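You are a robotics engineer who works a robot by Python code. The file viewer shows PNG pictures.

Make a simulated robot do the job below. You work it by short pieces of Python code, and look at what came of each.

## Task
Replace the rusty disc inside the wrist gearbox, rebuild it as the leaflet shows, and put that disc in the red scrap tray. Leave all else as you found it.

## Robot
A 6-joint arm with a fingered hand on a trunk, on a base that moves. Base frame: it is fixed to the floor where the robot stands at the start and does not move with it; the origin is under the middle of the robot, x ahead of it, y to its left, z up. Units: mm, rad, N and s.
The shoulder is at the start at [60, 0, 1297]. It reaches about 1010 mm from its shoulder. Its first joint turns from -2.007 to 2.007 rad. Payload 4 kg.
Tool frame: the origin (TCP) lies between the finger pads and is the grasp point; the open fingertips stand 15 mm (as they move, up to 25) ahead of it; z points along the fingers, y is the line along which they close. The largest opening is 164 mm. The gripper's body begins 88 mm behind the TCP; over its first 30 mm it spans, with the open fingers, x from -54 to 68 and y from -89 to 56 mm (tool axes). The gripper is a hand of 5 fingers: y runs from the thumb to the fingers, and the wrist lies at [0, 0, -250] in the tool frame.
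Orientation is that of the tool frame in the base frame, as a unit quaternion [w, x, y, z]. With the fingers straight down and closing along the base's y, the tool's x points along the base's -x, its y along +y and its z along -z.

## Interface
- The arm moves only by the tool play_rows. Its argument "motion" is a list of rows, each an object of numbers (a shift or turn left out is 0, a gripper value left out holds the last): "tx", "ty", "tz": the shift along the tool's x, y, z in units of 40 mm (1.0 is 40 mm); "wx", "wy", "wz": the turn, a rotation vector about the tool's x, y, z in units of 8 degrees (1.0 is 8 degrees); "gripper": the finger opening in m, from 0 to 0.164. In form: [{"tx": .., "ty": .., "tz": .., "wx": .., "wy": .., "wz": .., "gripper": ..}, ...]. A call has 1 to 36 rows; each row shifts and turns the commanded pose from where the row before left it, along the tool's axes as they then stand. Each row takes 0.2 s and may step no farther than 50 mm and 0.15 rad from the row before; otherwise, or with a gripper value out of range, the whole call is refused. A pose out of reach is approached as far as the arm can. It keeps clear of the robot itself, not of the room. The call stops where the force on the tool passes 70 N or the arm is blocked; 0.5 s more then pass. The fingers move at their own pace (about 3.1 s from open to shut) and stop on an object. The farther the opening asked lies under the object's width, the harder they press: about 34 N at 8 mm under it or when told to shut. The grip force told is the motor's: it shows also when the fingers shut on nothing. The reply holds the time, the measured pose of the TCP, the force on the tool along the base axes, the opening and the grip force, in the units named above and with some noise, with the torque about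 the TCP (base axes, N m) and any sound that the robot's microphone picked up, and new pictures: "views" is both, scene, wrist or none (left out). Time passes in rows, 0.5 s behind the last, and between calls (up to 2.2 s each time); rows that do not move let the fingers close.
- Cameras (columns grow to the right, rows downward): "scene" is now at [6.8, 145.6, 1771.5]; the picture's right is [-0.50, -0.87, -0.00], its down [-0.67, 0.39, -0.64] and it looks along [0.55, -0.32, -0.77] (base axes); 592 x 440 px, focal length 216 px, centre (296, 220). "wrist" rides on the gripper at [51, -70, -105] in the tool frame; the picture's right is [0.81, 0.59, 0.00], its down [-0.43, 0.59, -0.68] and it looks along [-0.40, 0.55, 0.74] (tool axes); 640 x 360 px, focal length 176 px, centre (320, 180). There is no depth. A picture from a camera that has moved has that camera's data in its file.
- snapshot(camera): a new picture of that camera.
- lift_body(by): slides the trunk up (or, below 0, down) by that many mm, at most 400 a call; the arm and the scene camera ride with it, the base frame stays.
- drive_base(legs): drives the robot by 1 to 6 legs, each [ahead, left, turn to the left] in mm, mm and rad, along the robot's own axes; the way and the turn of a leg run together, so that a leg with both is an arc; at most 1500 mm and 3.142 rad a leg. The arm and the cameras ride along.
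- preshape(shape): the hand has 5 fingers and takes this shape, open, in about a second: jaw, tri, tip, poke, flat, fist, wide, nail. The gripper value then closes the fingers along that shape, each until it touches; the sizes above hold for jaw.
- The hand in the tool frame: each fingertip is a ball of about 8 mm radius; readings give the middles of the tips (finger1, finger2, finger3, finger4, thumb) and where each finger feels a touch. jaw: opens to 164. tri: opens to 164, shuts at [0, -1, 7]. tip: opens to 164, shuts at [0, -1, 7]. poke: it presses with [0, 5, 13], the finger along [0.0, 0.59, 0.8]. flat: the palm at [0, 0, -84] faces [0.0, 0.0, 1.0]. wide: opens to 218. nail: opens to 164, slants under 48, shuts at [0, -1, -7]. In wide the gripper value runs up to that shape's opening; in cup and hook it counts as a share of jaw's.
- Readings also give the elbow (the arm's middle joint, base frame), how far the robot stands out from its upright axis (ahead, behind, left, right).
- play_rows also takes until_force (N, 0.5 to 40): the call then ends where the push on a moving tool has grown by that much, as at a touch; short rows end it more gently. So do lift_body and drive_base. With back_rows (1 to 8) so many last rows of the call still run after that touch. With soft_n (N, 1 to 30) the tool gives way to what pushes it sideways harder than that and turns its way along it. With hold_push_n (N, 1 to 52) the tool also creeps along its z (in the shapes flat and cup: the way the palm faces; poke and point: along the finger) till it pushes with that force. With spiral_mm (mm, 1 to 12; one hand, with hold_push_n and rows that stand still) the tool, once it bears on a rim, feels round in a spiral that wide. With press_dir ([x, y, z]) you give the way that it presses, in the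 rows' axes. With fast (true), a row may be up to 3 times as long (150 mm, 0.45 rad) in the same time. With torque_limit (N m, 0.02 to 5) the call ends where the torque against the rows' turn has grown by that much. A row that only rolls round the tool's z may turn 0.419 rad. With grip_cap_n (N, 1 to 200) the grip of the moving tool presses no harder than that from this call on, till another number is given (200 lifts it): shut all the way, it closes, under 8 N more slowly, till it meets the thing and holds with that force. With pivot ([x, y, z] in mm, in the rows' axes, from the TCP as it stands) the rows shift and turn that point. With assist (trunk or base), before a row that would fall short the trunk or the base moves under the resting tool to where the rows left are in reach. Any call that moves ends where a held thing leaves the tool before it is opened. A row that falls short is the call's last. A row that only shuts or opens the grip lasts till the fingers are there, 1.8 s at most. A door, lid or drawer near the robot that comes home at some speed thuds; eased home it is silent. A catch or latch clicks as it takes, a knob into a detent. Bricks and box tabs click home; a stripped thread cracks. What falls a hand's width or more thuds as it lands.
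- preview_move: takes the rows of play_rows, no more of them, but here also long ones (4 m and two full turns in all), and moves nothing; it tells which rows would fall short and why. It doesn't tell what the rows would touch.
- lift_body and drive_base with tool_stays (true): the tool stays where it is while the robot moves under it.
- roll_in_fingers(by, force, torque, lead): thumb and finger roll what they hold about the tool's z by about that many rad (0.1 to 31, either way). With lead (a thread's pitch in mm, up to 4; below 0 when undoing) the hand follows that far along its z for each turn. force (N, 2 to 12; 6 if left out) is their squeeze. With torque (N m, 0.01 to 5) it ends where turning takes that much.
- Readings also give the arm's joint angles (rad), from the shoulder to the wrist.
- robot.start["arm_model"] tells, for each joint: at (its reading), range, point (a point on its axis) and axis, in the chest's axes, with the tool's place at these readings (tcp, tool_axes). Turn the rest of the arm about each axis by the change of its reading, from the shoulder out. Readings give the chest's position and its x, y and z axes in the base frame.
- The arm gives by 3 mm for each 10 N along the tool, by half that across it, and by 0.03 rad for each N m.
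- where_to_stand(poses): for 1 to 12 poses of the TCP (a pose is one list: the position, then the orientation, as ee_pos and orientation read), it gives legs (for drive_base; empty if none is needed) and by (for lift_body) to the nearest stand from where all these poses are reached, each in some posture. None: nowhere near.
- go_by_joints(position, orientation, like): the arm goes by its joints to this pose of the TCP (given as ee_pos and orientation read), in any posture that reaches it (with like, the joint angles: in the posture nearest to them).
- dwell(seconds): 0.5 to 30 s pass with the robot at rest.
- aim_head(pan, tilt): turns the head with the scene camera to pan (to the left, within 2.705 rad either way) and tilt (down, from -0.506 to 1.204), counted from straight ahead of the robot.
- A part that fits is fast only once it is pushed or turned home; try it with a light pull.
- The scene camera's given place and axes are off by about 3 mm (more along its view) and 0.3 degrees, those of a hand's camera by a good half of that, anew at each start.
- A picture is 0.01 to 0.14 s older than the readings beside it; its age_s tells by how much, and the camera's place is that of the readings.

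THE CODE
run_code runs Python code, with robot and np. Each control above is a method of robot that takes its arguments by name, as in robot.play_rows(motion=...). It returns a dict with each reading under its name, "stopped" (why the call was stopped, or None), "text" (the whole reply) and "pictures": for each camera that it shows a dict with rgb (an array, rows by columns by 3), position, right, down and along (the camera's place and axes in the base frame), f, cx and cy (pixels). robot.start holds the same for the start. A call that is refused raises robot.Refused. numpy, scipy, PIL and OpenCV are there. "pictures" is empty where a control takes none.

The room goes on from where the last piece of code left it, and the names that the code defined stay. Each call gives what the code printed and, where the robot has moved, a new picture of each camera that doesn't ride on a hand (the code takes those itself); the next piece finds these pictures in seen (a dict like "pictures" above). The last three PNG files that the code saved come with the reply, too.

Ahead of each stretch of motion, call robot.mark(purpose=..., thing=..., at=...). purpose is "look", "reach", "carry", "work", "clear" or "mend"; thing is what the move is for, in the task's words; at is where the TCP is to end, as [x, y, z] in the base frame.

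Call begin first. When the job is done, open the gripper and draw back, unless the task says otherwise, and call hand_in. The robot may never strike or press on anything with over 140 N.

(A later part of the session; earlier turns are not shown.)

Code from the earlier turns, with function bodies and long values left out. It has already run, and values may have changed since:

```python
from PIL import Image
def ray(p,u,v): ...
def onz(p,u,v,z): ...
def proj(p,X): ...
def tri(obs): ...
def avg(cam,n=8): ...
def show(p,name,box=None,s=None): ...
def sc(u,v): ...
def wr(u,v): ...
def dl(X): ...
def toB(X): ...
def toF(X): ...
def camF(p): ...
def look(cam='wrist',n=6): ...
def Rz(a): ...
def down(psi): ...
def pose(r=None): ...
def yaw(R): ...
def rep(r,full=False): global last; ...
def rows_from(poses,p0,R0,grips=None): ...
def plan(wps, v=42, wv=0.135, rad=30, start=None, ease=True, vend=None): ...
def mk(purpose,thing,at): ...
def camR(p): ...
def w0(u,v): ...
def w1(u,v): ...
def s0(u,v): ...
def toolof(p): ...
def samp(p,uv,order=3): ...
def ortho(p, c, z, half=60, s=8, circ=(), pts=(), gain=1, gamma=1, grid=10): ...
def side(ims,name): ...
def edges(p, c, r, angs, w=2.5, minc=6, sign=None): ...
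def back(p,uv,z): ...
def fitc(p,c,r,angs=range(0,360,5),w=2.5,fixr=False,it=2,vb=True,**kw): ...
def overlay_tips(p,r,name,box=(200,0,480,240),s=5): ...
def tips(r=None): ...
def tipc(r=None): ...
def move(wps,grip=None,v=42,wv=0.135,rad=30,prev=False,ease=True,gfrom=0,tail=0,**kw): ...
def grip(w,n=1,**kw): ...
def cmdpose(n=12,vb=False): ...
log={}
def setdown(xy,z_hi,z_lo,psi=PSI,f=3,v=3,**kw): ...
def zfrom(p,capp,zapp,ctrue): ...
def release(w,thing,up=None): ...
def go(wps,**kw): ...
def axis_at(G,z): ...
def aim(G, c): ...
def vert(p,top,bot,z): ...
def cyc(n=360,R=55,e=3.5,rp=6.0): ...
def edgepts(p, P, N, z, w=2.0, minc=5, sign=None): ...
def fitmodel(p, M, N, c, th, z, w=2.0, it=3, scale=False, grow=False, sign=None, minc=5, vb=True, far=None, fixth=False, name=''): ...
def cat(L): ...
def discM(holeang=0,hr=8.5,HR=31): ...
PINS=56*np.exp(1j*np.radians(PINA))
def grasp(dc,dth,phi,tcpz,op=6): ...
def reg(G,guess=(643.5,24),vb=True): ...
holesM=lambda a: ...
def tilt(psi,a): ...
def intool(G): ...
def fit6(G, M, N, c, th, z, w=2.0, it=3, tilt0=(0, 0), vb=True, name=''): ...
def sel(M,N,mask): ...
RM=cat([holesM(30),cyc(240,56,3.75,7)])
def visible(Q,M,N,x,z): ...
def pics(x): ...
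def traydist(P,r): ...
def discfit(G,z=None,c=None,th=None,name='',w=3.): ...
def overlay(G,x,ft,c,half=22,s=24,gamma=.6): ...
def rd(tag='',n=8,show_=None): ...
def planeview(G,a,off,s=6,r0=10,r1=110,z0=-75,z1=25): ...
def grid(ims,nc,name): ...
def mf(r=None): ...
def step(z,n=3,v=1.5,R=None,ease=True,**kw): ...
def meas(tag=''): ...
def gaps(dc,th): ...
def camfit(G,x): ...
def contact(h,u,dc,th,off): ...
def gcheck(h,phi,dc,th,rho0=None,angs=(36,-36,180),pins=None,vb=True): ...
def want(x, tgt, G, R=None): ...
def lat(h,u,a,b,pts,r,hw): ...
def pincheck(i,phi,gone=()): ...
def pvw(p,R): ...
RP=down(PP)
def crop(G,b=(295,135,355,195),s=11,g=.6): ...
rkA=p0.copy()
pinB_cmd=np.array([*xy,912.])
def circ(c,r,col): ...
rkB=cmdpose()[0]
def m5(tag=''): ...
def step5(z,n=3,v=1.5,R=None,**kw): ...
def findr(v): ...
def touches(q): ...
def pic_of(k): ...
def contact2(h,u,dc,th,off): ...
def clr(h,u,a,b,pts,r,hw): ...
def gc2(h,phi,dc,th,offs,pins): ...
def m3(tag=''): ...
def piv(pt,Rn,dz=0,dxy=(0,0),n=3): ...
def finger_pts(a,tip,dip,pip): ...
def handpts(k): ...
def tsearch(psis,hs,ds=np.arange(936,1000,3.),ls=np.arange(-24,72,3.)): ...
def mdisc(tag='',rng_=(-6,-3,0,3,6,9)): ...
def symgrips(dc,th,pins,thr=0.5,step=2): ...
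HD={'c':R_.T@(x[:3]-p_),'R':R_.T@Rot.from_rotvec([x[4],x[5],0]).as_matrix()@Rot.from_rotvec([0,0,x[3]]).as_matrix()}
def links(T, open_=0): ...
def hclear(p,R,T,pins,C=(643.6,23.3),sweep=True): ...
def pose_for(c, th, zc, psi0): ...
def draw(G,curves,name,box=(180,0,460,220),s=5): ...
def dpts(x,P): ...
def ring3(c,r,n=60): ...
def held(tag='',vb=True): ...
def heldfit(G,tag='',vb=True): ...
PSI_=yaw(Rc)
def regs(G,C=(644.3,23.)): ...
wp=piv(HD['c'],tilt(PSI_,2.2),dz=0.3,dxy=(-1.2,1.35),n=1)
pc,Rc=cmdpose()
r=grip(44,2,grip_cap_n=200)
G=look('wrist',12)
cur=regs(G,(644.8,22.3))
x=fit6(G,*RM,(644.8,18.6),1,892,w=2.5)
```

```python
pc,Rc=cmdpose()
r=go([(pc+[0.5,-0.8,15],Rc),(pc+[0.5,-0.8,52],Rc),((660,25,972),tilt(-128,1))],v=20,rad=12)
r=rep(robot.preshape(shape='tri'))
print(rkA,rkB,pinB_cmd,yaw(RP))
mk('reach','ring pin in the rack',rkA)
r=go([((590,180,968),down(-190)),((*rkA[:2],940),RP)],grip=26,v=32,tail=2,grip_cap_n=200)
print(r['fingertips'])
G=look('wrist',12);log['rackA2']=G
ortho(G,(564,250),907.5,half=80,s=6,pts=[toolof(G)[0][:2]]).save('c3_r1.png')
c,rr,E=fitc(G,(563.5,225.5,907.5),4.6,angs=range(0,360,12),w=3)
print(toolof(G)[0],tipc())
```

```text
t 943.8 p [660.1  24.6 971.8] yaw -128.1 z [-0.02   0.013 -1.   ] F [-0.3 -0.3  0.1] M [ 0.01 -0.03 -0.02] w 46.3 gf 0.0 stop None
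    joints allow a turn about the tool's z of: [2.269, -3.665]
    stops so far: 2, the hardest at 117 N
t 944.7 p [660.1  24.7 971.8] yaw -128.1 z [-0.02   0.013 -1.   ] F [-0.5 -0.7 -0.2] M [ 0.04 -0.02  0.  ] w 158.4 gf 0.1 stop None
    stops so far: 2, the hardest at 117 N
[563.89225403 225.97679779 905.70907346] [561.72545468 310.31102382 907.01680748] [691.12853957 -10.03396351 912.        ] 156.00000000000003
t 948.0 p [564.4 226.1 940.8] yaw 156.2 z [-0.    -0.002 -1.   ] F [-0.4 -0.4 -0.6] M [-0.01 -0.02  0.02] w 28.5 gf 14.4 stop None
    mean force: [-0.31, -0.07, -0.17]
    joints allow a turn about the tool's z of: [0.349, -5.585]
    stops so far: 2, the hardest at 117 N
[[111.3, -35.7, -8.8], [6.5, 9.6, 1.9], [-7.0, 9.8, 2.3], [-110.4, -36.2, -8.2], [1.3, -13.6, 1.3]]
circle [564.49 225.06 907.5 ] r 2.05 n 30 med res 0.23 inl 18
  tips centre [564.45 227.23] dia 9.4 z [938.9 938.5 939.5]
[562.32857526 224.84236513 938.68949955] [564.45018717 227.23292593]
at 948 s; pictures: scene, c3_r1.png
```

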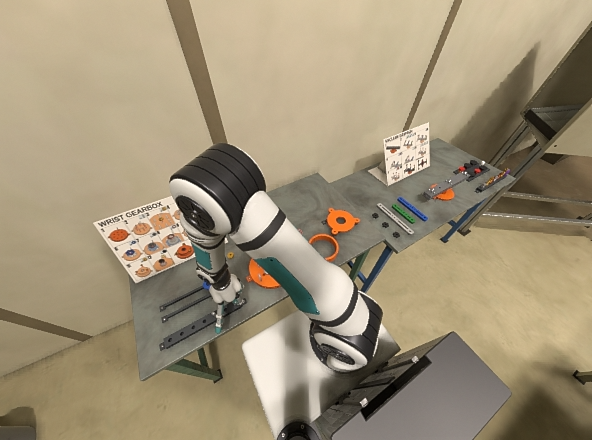

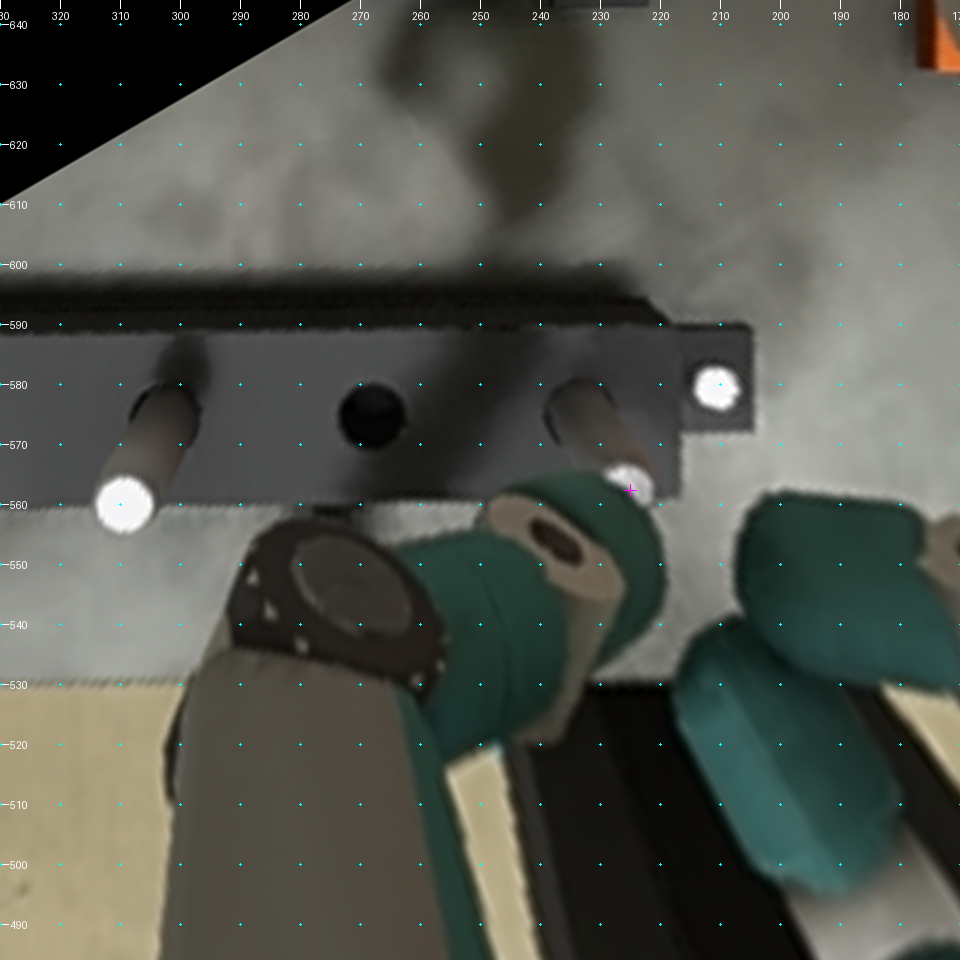

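```python
q=robot.snapshot(camera='wrist');print(q['text'][:700])
G=look('wrist',8)
ortho(G,(564,250),907.5,half=80,s=6,pts=[toolof(G)[0][:2]]).save('c3_r2.png')
print(log['pinB_grip']['fingertips'],touches(log['pinB_grip']))
```

```text
taken
[[97.5, -32.3, 0.2], [6.8, 8.7, 7.4], [-7.4, 10.5, 5.6], [-97.1, -30.9, 1.4], [0.7, -11.5, 6.2]] [None, [2.5, 5.0, 7.0], [-4.2, 5.3, 7.2], None, [-0.5, -6.5, 5.9]]
at 948 s; pictures: c3_r2.png
```

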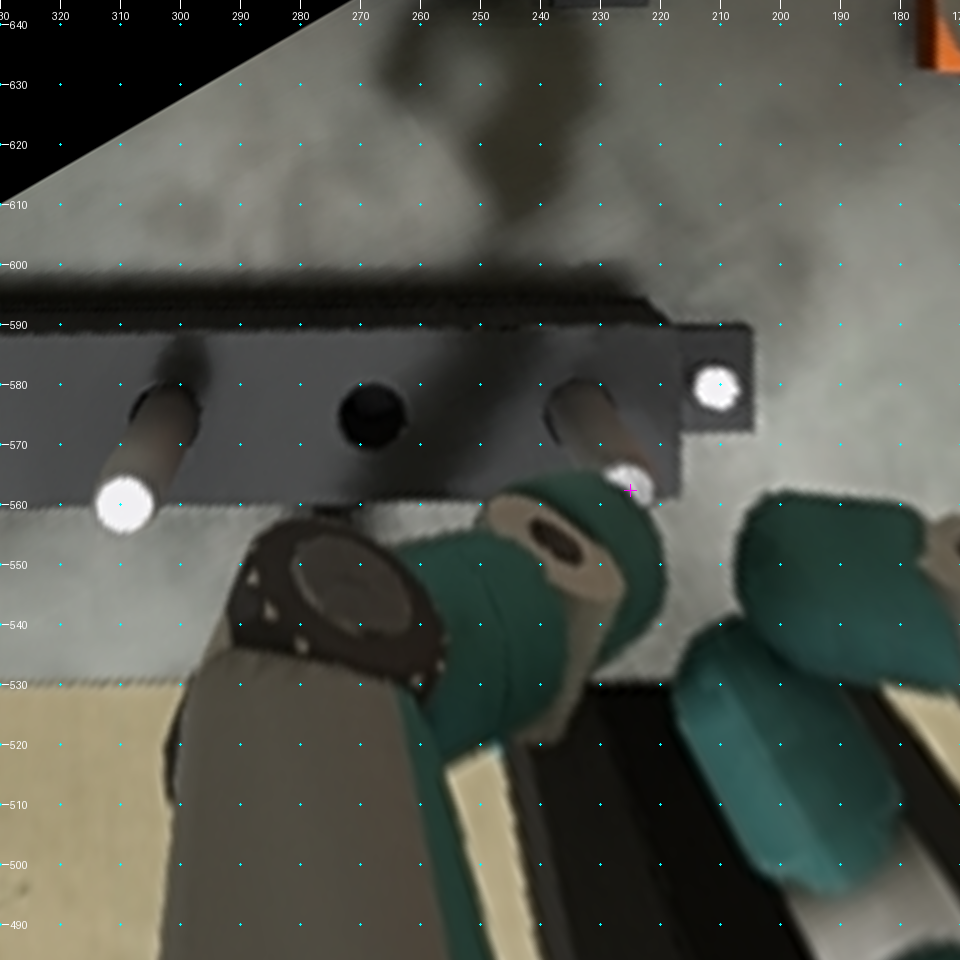

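```python
xy=aim(G,(562.0,225.5))
r=go([((*xy,926),RP)],grip=32,v=5,ease=False,tail=1)
print(r['fingertips'],touches(r));tipc()
G=look('wrist',8)
ortho(G,(564,250),907.5,half=80,s=6,pts=[toolof(G)[0][:2]]).save('c3_r3.png')
```

```text
off [-0.33  0.66] aim [563.21 226.29] camz-cmdz -1.7
t 949.3 p [562.5 226.  926.2] yaw 156.2 z [-0.    -0.002 -1.   ] F [0.6 0.1 0.7] M [-0.02  0.02  0.  ] w 32.2 gf 0.0 stop None
    joints allow a turn about the tool's z of: [0.349, -5.585]
    stops so far: 2, the hardest at 117 N
[[112.8, -37.0, -10.8], [14.1, 19.3, 5.3], [-14.5, 19.7, 6.3], [-111.7, -36.1, -10.3], [0.4, -23.9, 5.6]] [None, None, None, None, None]
  tips centre [562.02 226.07] dia 32.1 z [920.9 919.9 920.6]
at 949 s; pictures: scene, c3_r3.png
```

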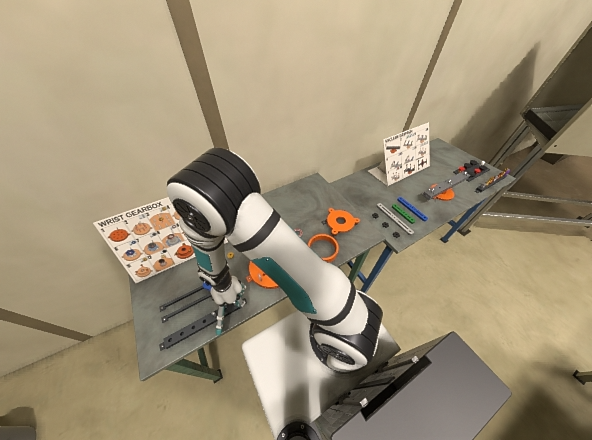

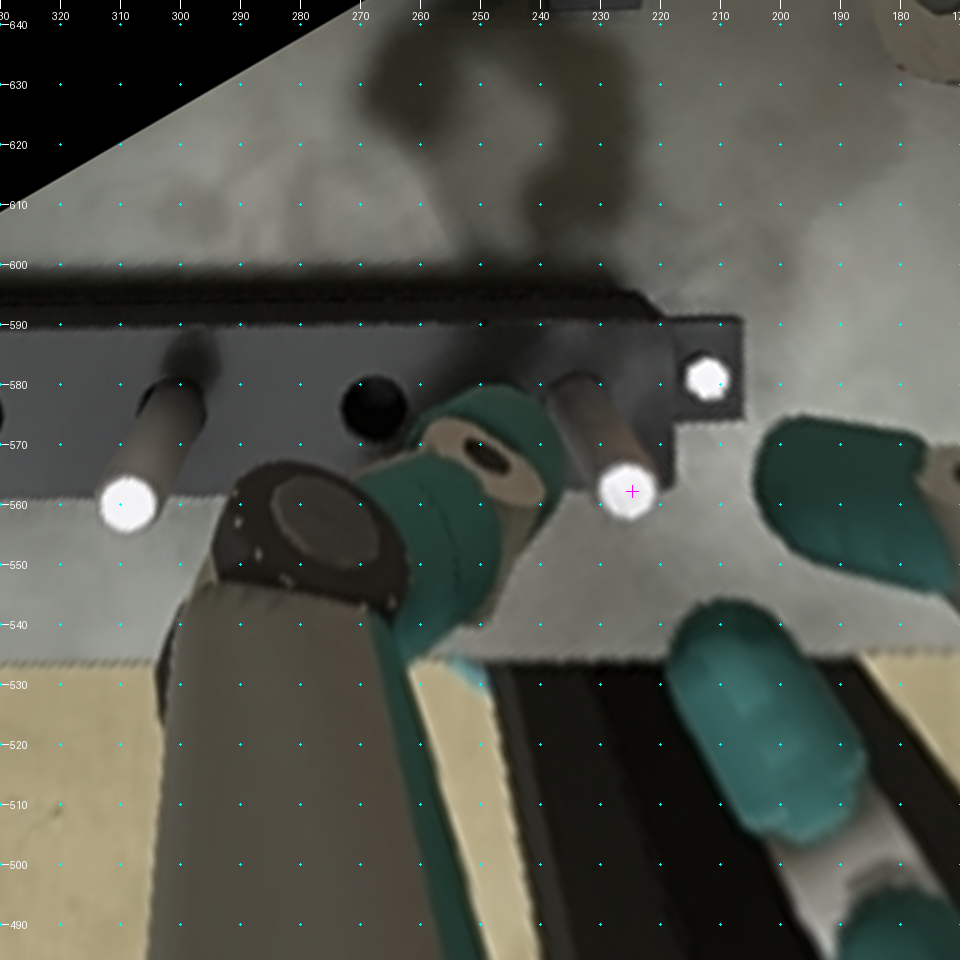

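```python
xy=aim(G,(562.2,225.4))
r=move([((*xy,906.5),RP)],v=10,until_force=6) if False else move([((*xy,906.5),RP)],v=10)
r=grip(0,3,grip_cap_n=12);print(r['fingertips'],touches(r))
if 6<r['grip_width']<14 and not r['stopped']:
    hA=np.array([620.2,73.6]);mk('carry','ring pin',(*hA,912))
    r=move([((*xy,935),RP),((*xy,966),RP),((*hA,968),RP),((*hA,944),RP)],v=28,rad=20,tail=1)
    print(r['fingertips'],touches(r))
    G=look('wrist',12);log['pinA_hover']=G
    show(G,'c3_pA1.png',box=(250,90,400,230),s=8)
```

```text
off [0.15 0.81] aim [563.67 227.29] camz-cmdz -1.7
t 950.4 p [563.5 227.1 906.6] yaw 156.2 z [-0.    -0.002 -1.   ] F [-0.9  0.4  0.5] M [0.04 0.01 0.  ] w 32.2 gf 0.1 stop None
    joints allow a turn about the tool's z of: [0.349, -5.585]
    stops so far: 2, the hardest at 117 N
t 952.3 p [563.6 227.2 906.4] yaw 156.2 z [-0.    -0.002 -1.   ] F [-0.8  0.9  0.7] M [-0.03  0.01 -0.02] w 6.9 gf 8.3 stop None
    mean force: [-0.12, -0.15, -0.04]
    touch: [-, [3.5, 4.9, 7.0], [-3.3, 6.1, 6.7], -, [-0.7, -5.0, 6.0]]
    joints allow a turn about the tool's z of: [0.349, -5.585]
    stops so far: 2, the hardest at 117 N
  tips centre [563.76 226.04] dia 7.1 z [899.3 898.7 899.3]
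[[102.0, -32.3, -0.9], [7.6, 10.2, 7.1], [-6.7, 9.9, 7.7], [-102.5, -33.5, -2.8], [0.2, -10.6, 7.1]] [None, [3.5, 4.9, 7.0], [-3.3, 6.1, 6.7], None, [-0.7, -5.0, 6.0]]
t 955.0 p [621.1  73.8 943.1] yaw 156.2 z [-0.    -0.002 -1.   ] F [-1.1 -0.4  0.8] M [0.03 0.03 0.  ] w 6.9 gf 8.1 stop None
    touch: [-, [2.9, 4.6, 6.8], [-3.9, 5.9, 6.6], -, [-0.4, -5.4, 7.7]]
    joints allow a turn about the tool's z of: [0.873, -5.061]
    stops so far: 2, the hardest at 117 N
[[98.4, -32.4, 1.4], [7.6, 10.2, 7.1], [-6.7, 9.9, 7.7], [-90.3, -29.1, 4.6], [0.2, -10.6, 7.1]] [None, [2.9, 4.6, 6.8], [-3.9, 5.9, 6.6], None, [-0.4, -5.4, 7.7]]
at 955 s; pictures: scene, c3_pA1.png
```

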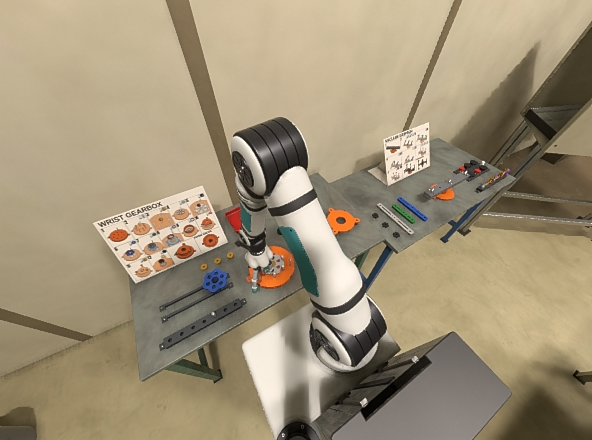

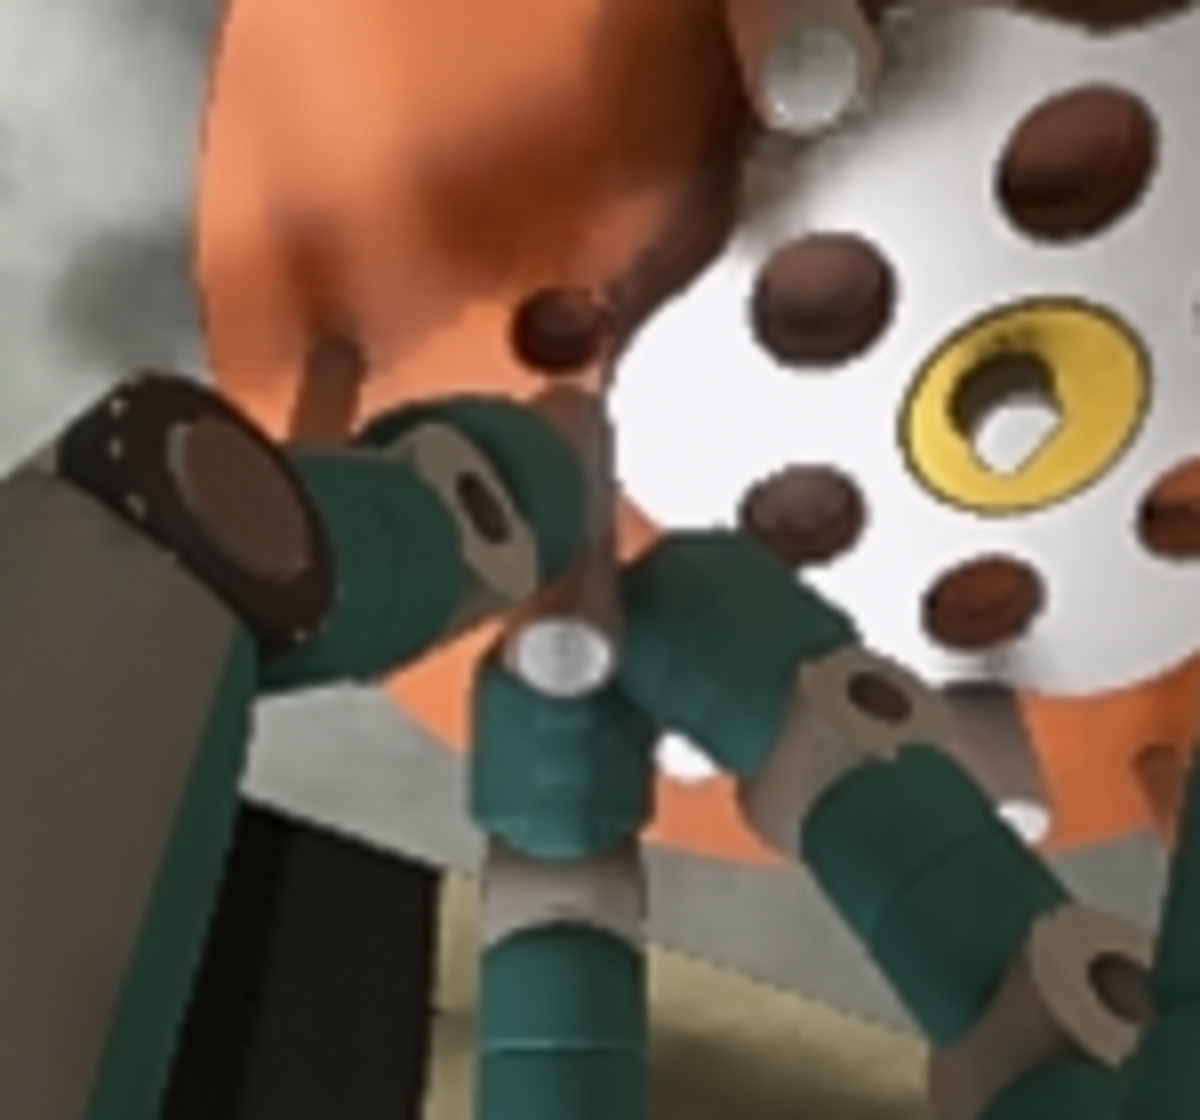

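```python
def pinview(G,hole,name,drop=45.5):
    p,R=toolof(G);zb=p[2]-drop
    ch,rh,_=fitc(G,(*hole,882.),6.2,angs=range(0,360,12),w=2.5)
    a=ortho(G,p[:2],zb,half=25,s=12,circ=[(ch[0],ch[1],5)],pts=[p[:2]],grid=5,gamma=.7)
    b=ortho(G,p[:2],882,half=25,s=12,circ=[(ch[0],ch[1],rh)],pts=[p[:2]],grid=5,gamma=.7)
    W=Image.new('RGB',(1200,600));W.paste(a,(0,0));W.paste(b,(600,0));W.save(name);print('tool',p.round(2),'zb',zb.round(1));return ch
ch=pinview(G,(619.5,73.3),'c3_pA2.png')
print(onz(G,250+565/8,90+655/8,toolof(G)[0][2]+1.0))
```

```text
circle [617.62  73.31 882.  ] r 6.23 n 30 med res 0.13 inl 23
tool [617.23  72.67 942.89] zb 897.4
[616.13635642  71.65328606 943.88630398]
at 955 s; pictures: c3_pA2.png
```

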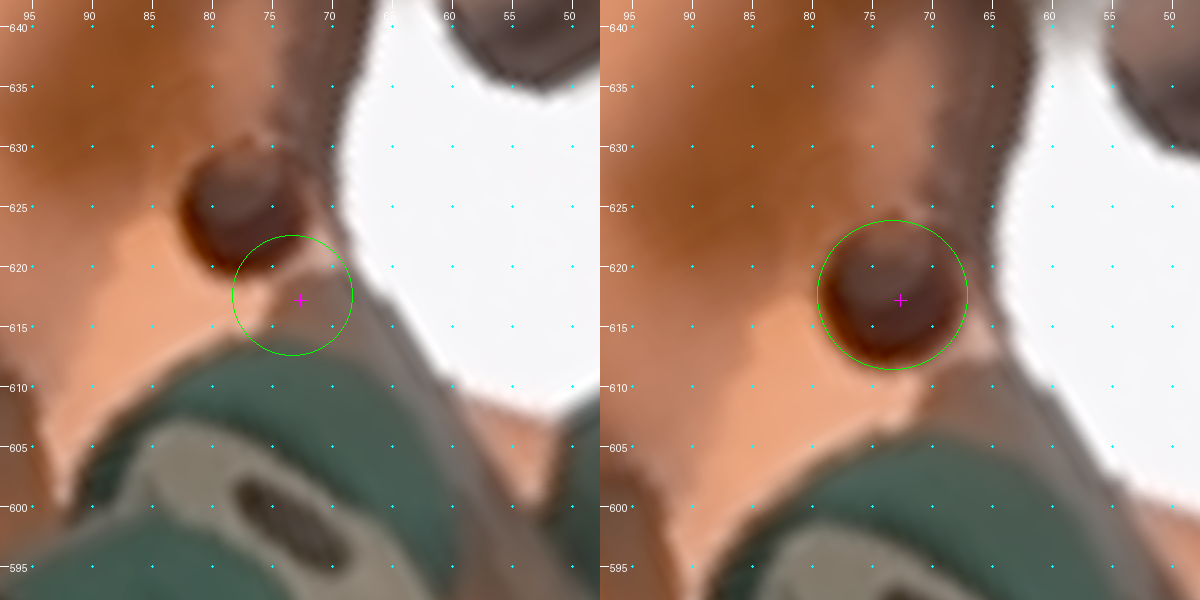

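```python
pc,Rc=cmdpose(vb=True)
xy=pc[:2]+[1.5,1.8]
r=move([((*xy,937),RP),((*xy,922),RP),((*(xy-[.6,.7]),906),RP)],v=4,ease=False,until_force=3,rad=3)
print(r['fingertips'],touches(r));cmdpose(vb=True)
G=look('wrist',12)
show(G,'c3_pA3.png',box=(250,90,400,230),s=8)
```

```text
cmd [620.21  73.77 943.99] yaw 156.0 [ 5.e-04 -9.e-04 -1.e+00] meas-cmd [ 0.9  0.  -0.9]
t 957.6 p [622.4  74.4 912.7] yaw 156.2 z [-0.    -0.002 -1.   ] F [-0.8 -0.1  0.1] M [ 0.01  0.02 -0.02] w 7.3 gf 11.6 stop stopped in row 10: the force on the tool changed by as much as was asked; the commanded pose now lies on the row's line, as far along as the tool got
    touch: [-, [3.4, 5.0, 5.8], [-5.1, 4.5, 6.6], -, [-0.3, -5.1, 6.3]]
    joints allow a turn about the tool's z of: [0.873, -5.061]
    stops so far: 2, the hardest at 117 N
    stopped in row 10: the force on the tool changed by as much as was asked; the commanded pose now lies on the row's line, as far along as the tool got
[[98.4, -32.4, 1.4], [5.5, 9.6, 5.9], [-8.5, 9.3, 7.3], [-88.9, -29.6, 4.3], [-0.5, -11.0, 6.1]] [None, [3.4, 5.0, 5.8], [-5.1, 4.5, 6.6], None, [-0.3, -5.1, 6.3]]
  cmd [621.67  74.23 911.34] yaw 156.1 [-2.e-03 -4.e-04 -1.e+00] meas-cmd [0.7 0.2 1.4]
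at 958 s; pictures: scene, c3_pA3.png
```

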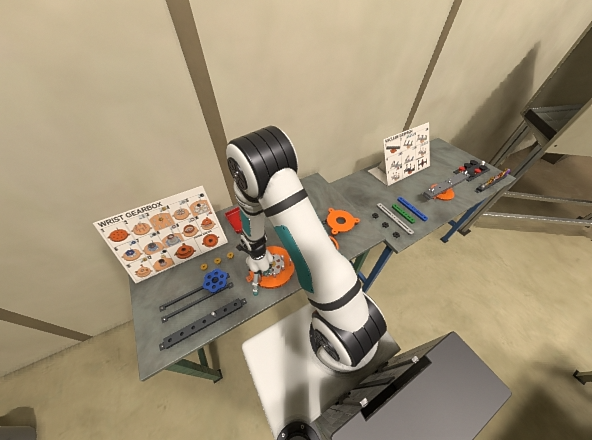

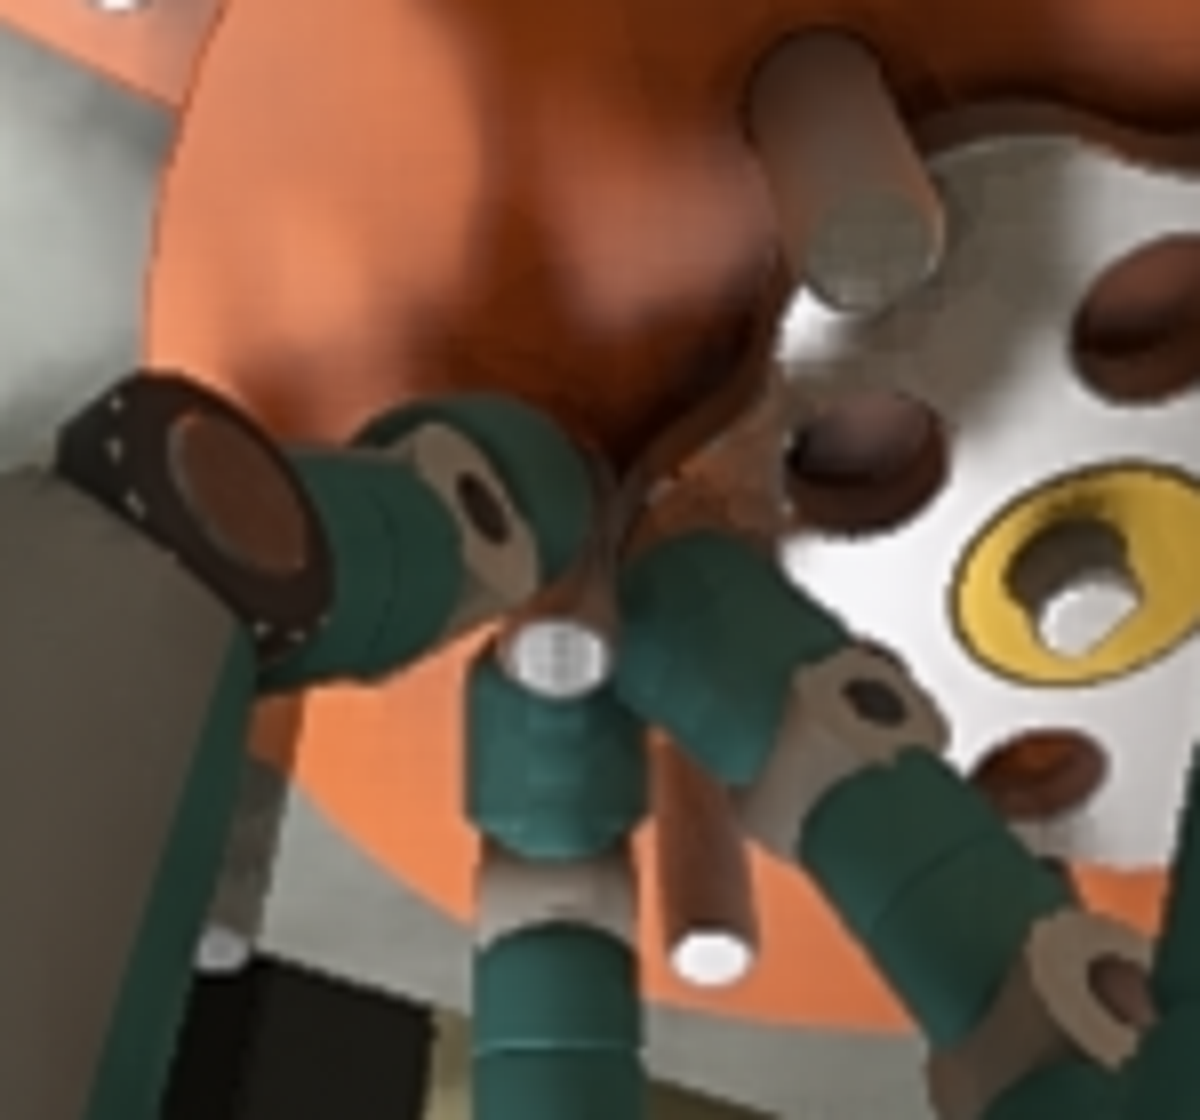

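```python
pc,Rc=cmdpose()
mk('clear','ring pin',pc+[0,0,50])
r=grip(28,1,grip_cap_n=200);print(r['fingertips'],touches(r))
mk('reach','second ring pin in the rack',rkB)
xyB=np.array([561.5,311.0])
r=go([(pc+[0,0,25],RP),(pc+[0,0,54],RP),((*xyB,962),RP),((*xyB,927),RP)],v=32,rad=20,tail=1)
print(r['fingertips'])
G=look('wrist',10)
c,rr,E=fitc(G,(560,309.3,907.5),4.6,angs=range(0,360,12),w=2.5)
ortho(G,(564,300),907.5,half=50,s=8,pts=[toolof(G)[0][:2]],circ=[(c[0],c[1],rr)]).save('c3_r4.png')
xy=aim(G,c)
```

```text
t 959.3 p [622.4  74.3 912.8] yaw 156.2 z [-0.    -0.002 -1.   ] F [-0.4 -0.3  0. ] M [-0.03 -0.01  0.02] w 28.4 gf 0.1 stop None
    mean force: [0.02, 0.28, 0.15]
    joints allow a turn about the tool's z of: [0.873, -5.061]
    stops so far: 2, the hardest at 117 N
  tips centre [622.18  74.31] dia 26.8 z [906.8 906.5 907.3]
[[111.9, -36.3, -10.6], [12.9, 17.0, 6.0], [-12.8, 17.4, 6.3], [-112.9, -36.3, -9.8], [-0.1, -21.3, 5.5]] [None, None, None, None, None]
t 962.6 p [561.8 311.  925.4] yaw 156.2 z [-0.    -0.002 -1.   ] F [-0.4  0.3  0. ] M [0.02 0.03 0.01] w 28.4 gf 0.0 stop None
    joints allow a turn about the tool's z of: [0.175, -5.76]
    stops so far: 2, the hardest at 117 N
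[[111.9, -36.3, -10.6], [12.9, 17.0, 6.0], [-12.8, 17.4, 6.3], [-112.6, -37.2, -10.7], [-0.1, -21.3, 5.5]]
circle [560.88 308.42 907.5 ] r 4.26 n 30 med res 0.10 inl 30
  off [ 0.43 -0.95] aim [562.23 309.99] camz-cmdz -2.1
at 963 s; pictures: scene, c3_r4.png
```

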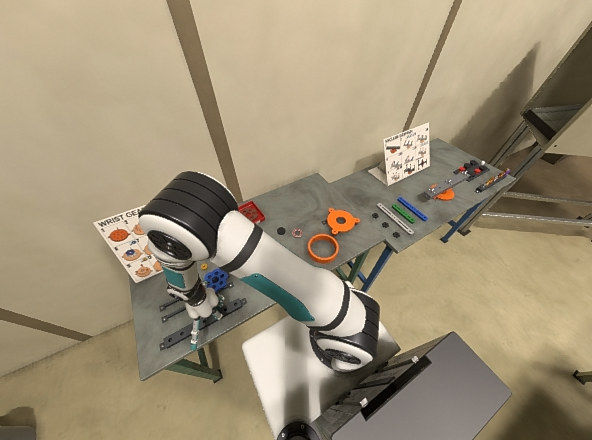

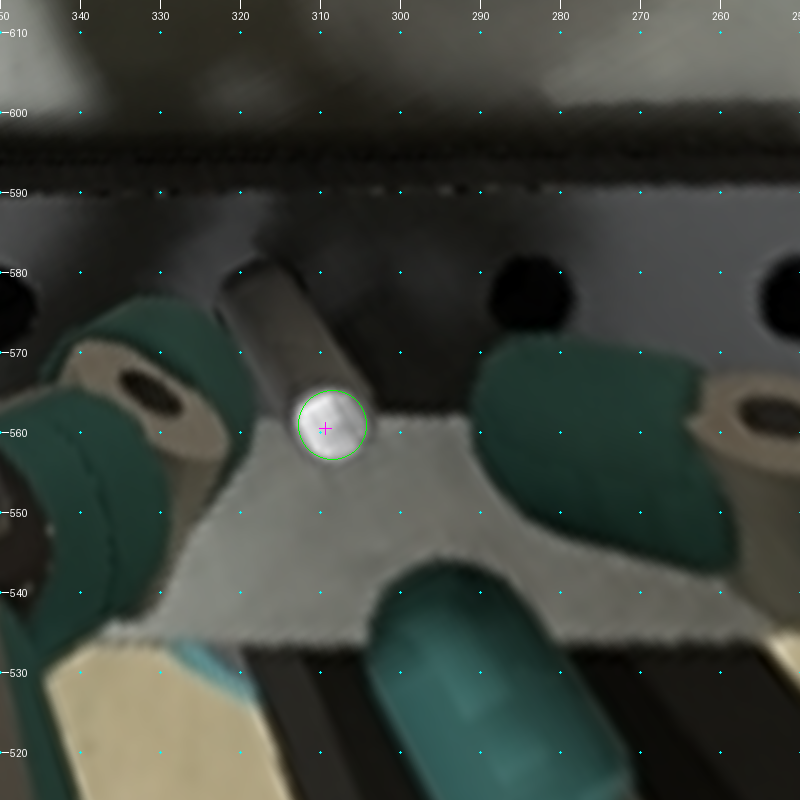

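```python
r=move([((*xy,906.5),RP)],v=10)
r=grip(0,3,grip_cap_n=12);print(r['fingertips'],touches(r))
if 5<r['grip_width']<14 and not r['stopped']:
    hB=pinB_cmd[:2].copy();mk('carry','second ring pin',(*hB,912))
    r=move([((*xy,935),RP),((*xy,972),RP),((610,180,1000),RP),((672,40,1000),RP),((*hB,985),RP),((*hB,944),RP)],v=32,rad=22,tail=1)
    print(r['fingertips'],touches(r))
    G=look('wrist',12);log['pinB_hover']=G
    show(G,'c3_pB1.png',box=(250,90,400,230),s=8)
    ch=pinview(G,(643+PINS[1].real,23.2+PINS[1].imag),'c3_pB2.png',drop=43.7)
```

```text
t 963.5 p [562.1 309.9 906.1] yaw 156.2 z [-0.    -0.002 -1.   ] F [-0.4  0.2  0. ] M [ 0.04 -0.    0.02] w 28.4 gf 0.1 stop None
    joints allow a turn about the tool's z of: [0.175, -5.76]
    stops so far: 2, the hardest at 117 N
t 965.6 p [562.  309.8 906.3] yaw 156.2 z [-0.    -0.002 -1.   ] F [-0.7 -0.4 -0.7] M [-0.02 -0.03 -0.02] w 6.3 gf 8.3 stop None
    mean force: [-0.06, 0.09, 0.0]
    touch: [-, [3.5, 5.6, 6.3], [-4.3, 5.8, 7.0], -, [-1.0, -5.6, 6.9]]
    joints allow a turn about the tool's z of: [0.175, -5.76]
    stops so far: 2, the hardest at 117 N
  tips centre [561.38 309.48] dia 6.7 z [899.1 899.1 898.6]
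[[98.8, -32.6, 0.3], [8.0, 8.1, 7.2], [-6.3, 10.3, 7.2], [-98.8, -32.1, 0.1], [0.8, -10.7, 7.7]] [None, [3.5, 5.6, 6.3], [-4.3, 5.8, 7.0], None, [-1.0, -5.6, 6.9]]
t 969.7 p [691.2 -11.  942.4] yaw 156.2 z [-0.    -0.002 -1.   ] F [-0.1  0.2  0. ] M [-0.01  0.01 -0.03] w 5.6 gf 8.0 stop None
    touch: [-, [3.4, 4.4, 7.1], [-2.7, 6.0, 7.1], -, [-1.4, -5.8, 6.9]]
    joints allow a turn about the tool's z of: [1.047, -4.887]
    stops so far: 2, the hardest at 117 N
[[89.3, -29.2, 5.5], [6.7, 9.8, 7.3], [-8.0, 9.5, 7.9], [-89.8, -29.1, 5.1], [0.8, -10.7, 7.7]] [None, [3.4, 4.4, 7.1], [-2.7, 6.0, 7.1], None, [-1.4, -5.8, 6.9]]
circle [688.08 -12.17 882.  ] r 7.41 n 27 med res 0.60 inl 13
tool [690.53 -11.9  941.95] zb 898.2
at 970 s; pictures: scene, c3_pB1.png, c3_pB2.png
```

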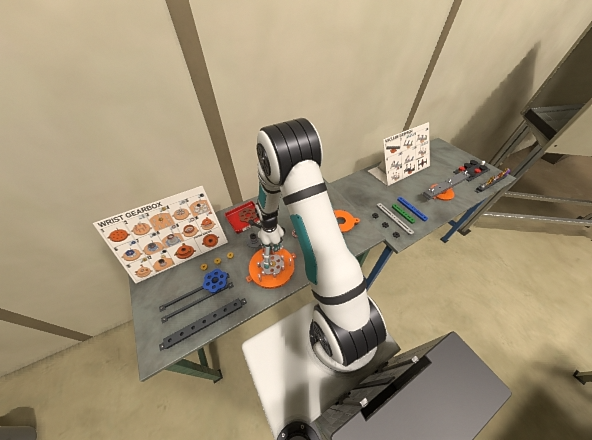

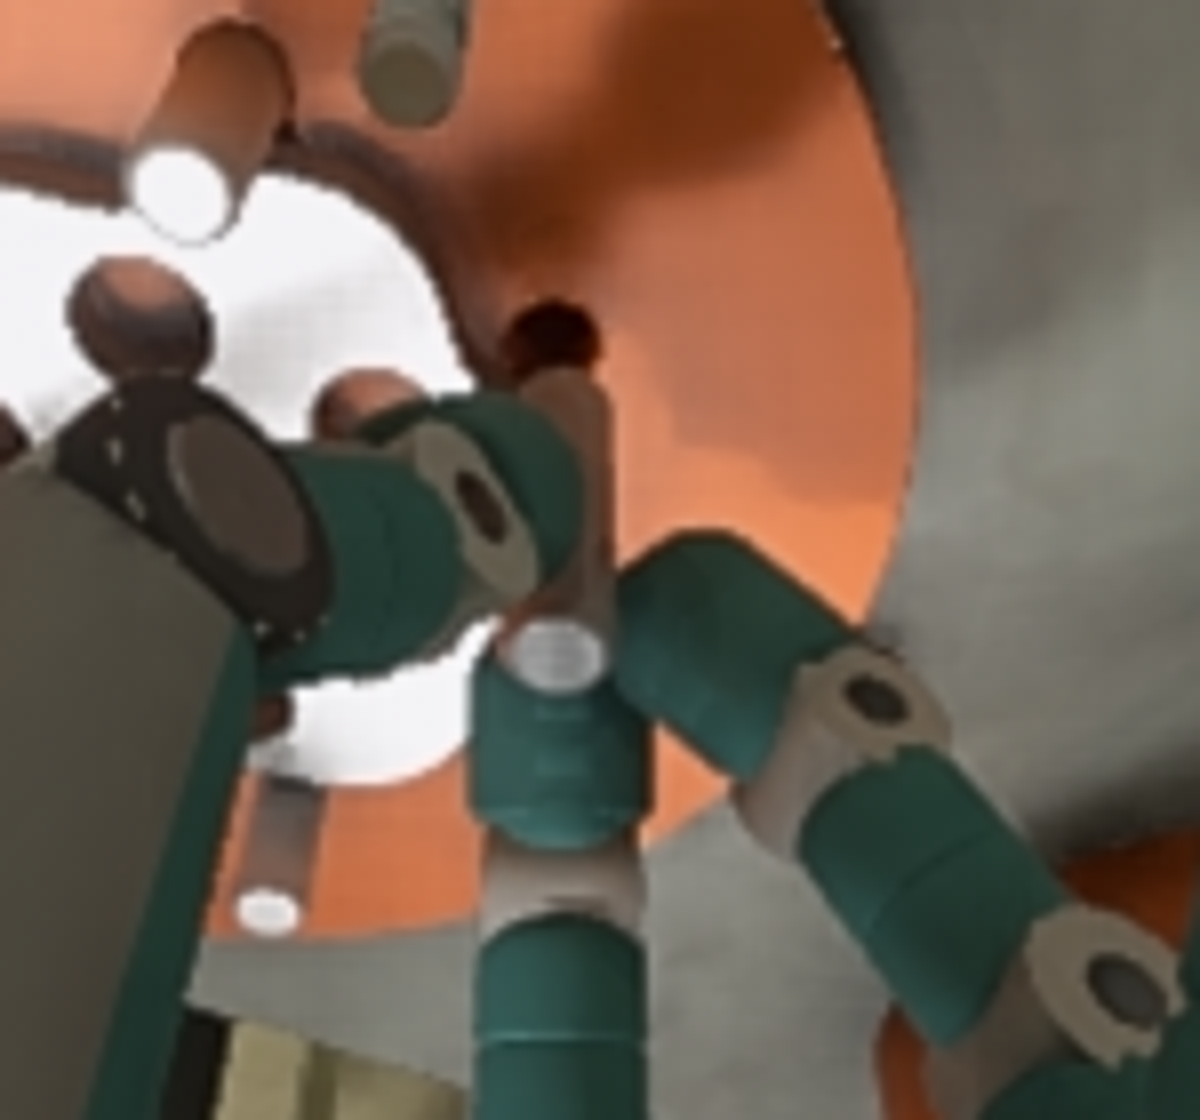

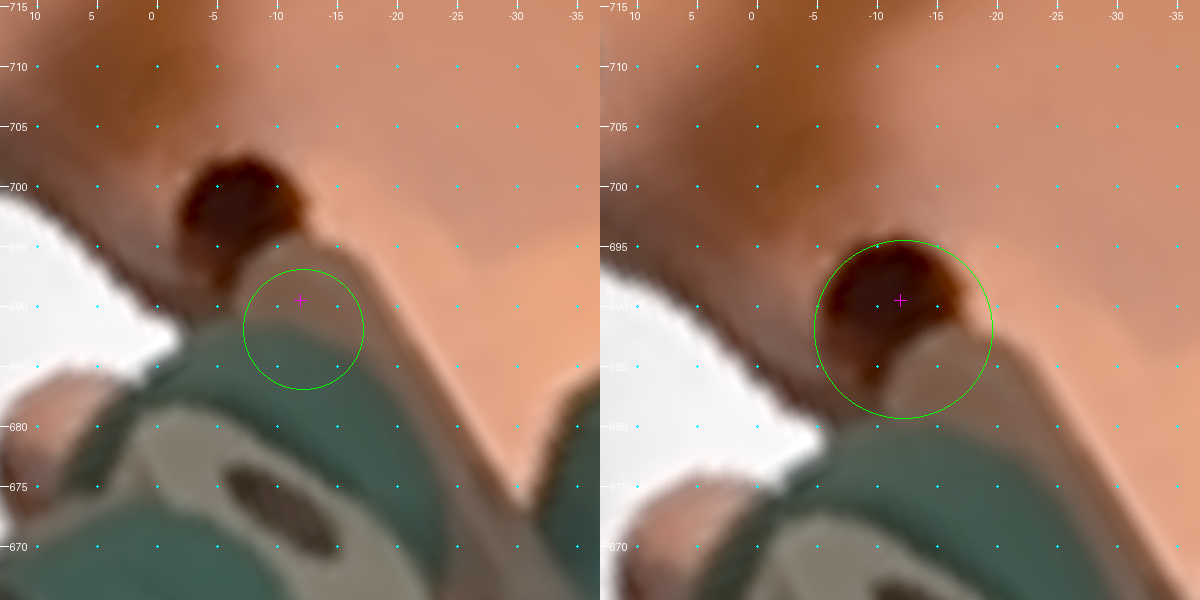

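```python
pc,Rc=cmdpose(vb=True)
xy=pc[:2]+[-0.8,0.9]
r=move([((*xy,937),RP),((*xy,906),RP)],v=4,ease=False,until_force=3,rad=3)
print(r['fingertips'],touches(r));cmdpose(vb=True)
G=look('wrist',12)
show(G,'c3_pB3.png',box=(220,60,420,240),s=6)
```

```text
cmd [692.27 -10.62 943.78] yaw 156.0 [-1.5e-03 -3.0e-04 -1.0e+00] meas-cmd [-1.  -0.3 -1.4]
t 972.3 p [690.9 -11.4 911.1] yaw 156.2 z [-0.    -0.002 -1.   ] F [-0.5 -0.4  0.2] M [ 0.01 -0.02  0.03] w 6.9 gf 10.0 stop stopped in row 10: the force on the tool changed by as much as was asked; the commanded pose now lies on the row's line, as far along as the tool got
    touch: [-, [2.8, 5.2, 6.0], [-4.5, 5.0, 7.5], -, [-0.8, -5.1, 6.1]]
    joints allow a turn about the tool's z of: [1.047, -4.887]
    stops so far: 2, the hardest at 117 N
    stopped in row 10: the force on the tool changed by as much as was asked; the commanded pose now lies on the row's line, as far along as the tool got
[[89.3, -29.2, 5.5], [7.1, 9.1, 5.7], [-6.9, 10.0, 7.3], [-89.8, -29.1, 5.1], [-0.4, -11.1, 5.7]] [None, [2.8, 5.2, 6.0], [-4.5, 5.0, 7.5], None, [-0.8, -5.1, 6.1]]
  cmd [691.39  -9.58 911.18] yaw 156.0 [-6.e-04 -2.e-04 -1.e+00] meas-cmd [-0.5 -1.8 -0.1]
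at 972 s; pictures: scene, c3_pB3.png
```

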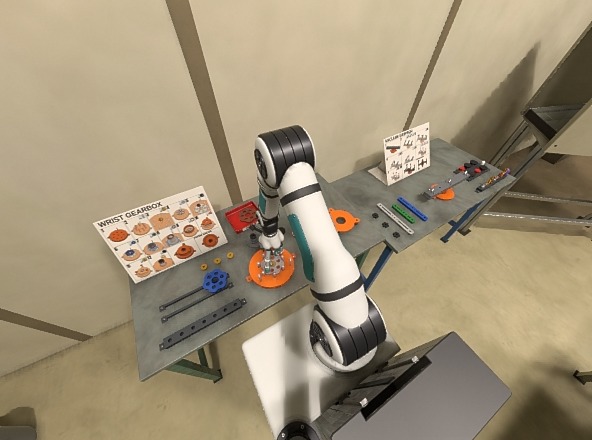

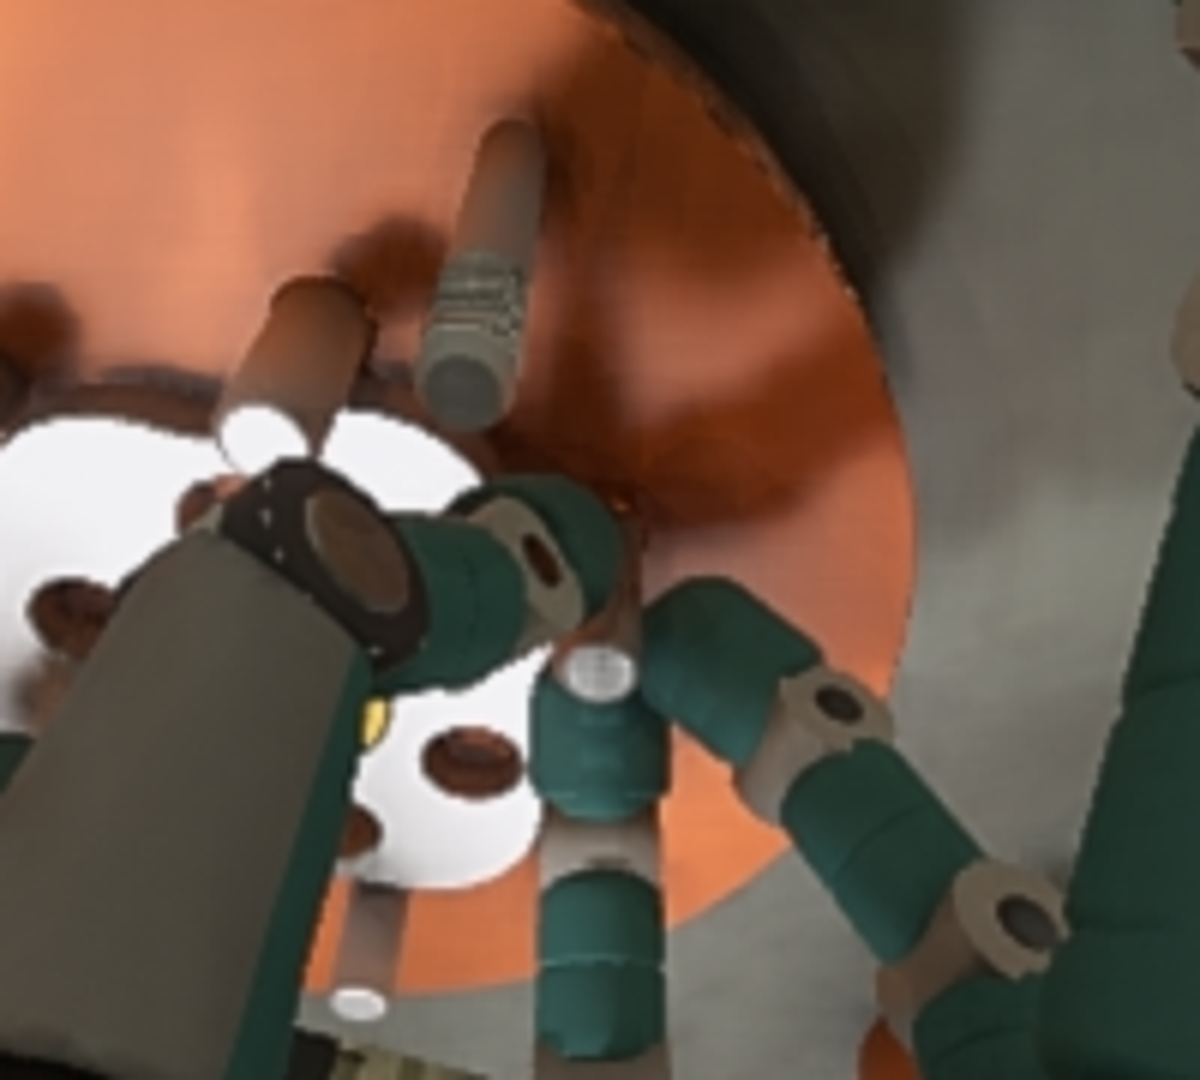

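```python
pc,Rc=cmdpose()
mk('clear','second ring pin',pc+[0,0,50])
r=grip(28,1,grip_cap_n=200);print(r['fingertips'],touches(r))
mk('reach','black cam',(808,41,925))
r=go([(pc+[0,0,25],RP),(pc+[2,0,58],RP)],v=28,rad=12,ease=False)
G=look('wrist',10);log['pins_back']=G
r=go([((770,22,970),RP),((808,41,952),RP)],v=28,rad=20,tail=2,grip=48)
print(r['fingertips'])
G2=look('wrist',12);log['cam_hover2']=G2
a=ortho(G,(644,23),902,half=75,s=6);b=ortho(G2,(807,40),925.5,half=37.5,s=12,pts=[toolof(G2)[0][:2]],gamma=.55,grid=5)
W=Image.new('RGB',(1800,900));W.paste(a,(0,0));W.paste(b,(900,0));W.save('c3_cam1.png')
```

```text
t 974.0 p [690.8 -11.1 911.1] yaw 156.2 z [-0.    -0.002 -1.   ] F [-1.2 -0.2 -0.2] M [-0.01 -0.03  0.01] w 28.7 gf 0.1 stop None
    mean force: [-0.25, -0.21, 0.52]
    joints allow a turn about the tool's z of: [1.047, -4.887]
    stops so far: 2, the hardest at 117 N
  tips centre [691.3  -11.43] dia 28.3 z [905.2 905.7 904.7]
[[111.9, -36.0, -9.8], [13.4, 18.1, 5.9], [-12.6, 17.8, 5.4], [-110.5, -36.7, -9.0], [0.3, -22.1, 6.4]] [None, None, None, None, None]
t 975.1 p [691.5 -10.4 968.7] yaw 156.2 z [ 0.002 -0.002 -1.   ] F [ 0.2 -0.7  0.9] M [0.01 0.03 0.03] w 28.7 gf 0.0 stop None
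    joints allow a turn about the tool's z of: [1.047, -4.887]
    stops so far: 2, the hardest at 117 N
t 977.0 p [808.1  39.9 949.4] yaw 156.2 z [-0.    -0.002 -1.   ] F [ 0.6 -0.4  0.6] M [-0.    0.01 -0.02] w 48.9 gf 0.1 stop None
    mean force: [0.42, 0.11, -0.05]
    joints allow a turn about the tool's z of: [0.873, -5.061]
    stops so far: 2, the hardest at 117 N
[[111.9, -37.1, -11.2], [18.7, 25.6, 5.6], [-19.2, 26.0, 6.1], [-112.2, -37.3, -11.2], [0.2, -32.2, 7.2]]
at 977 s; pictures: scene, c3_cam1.png
```

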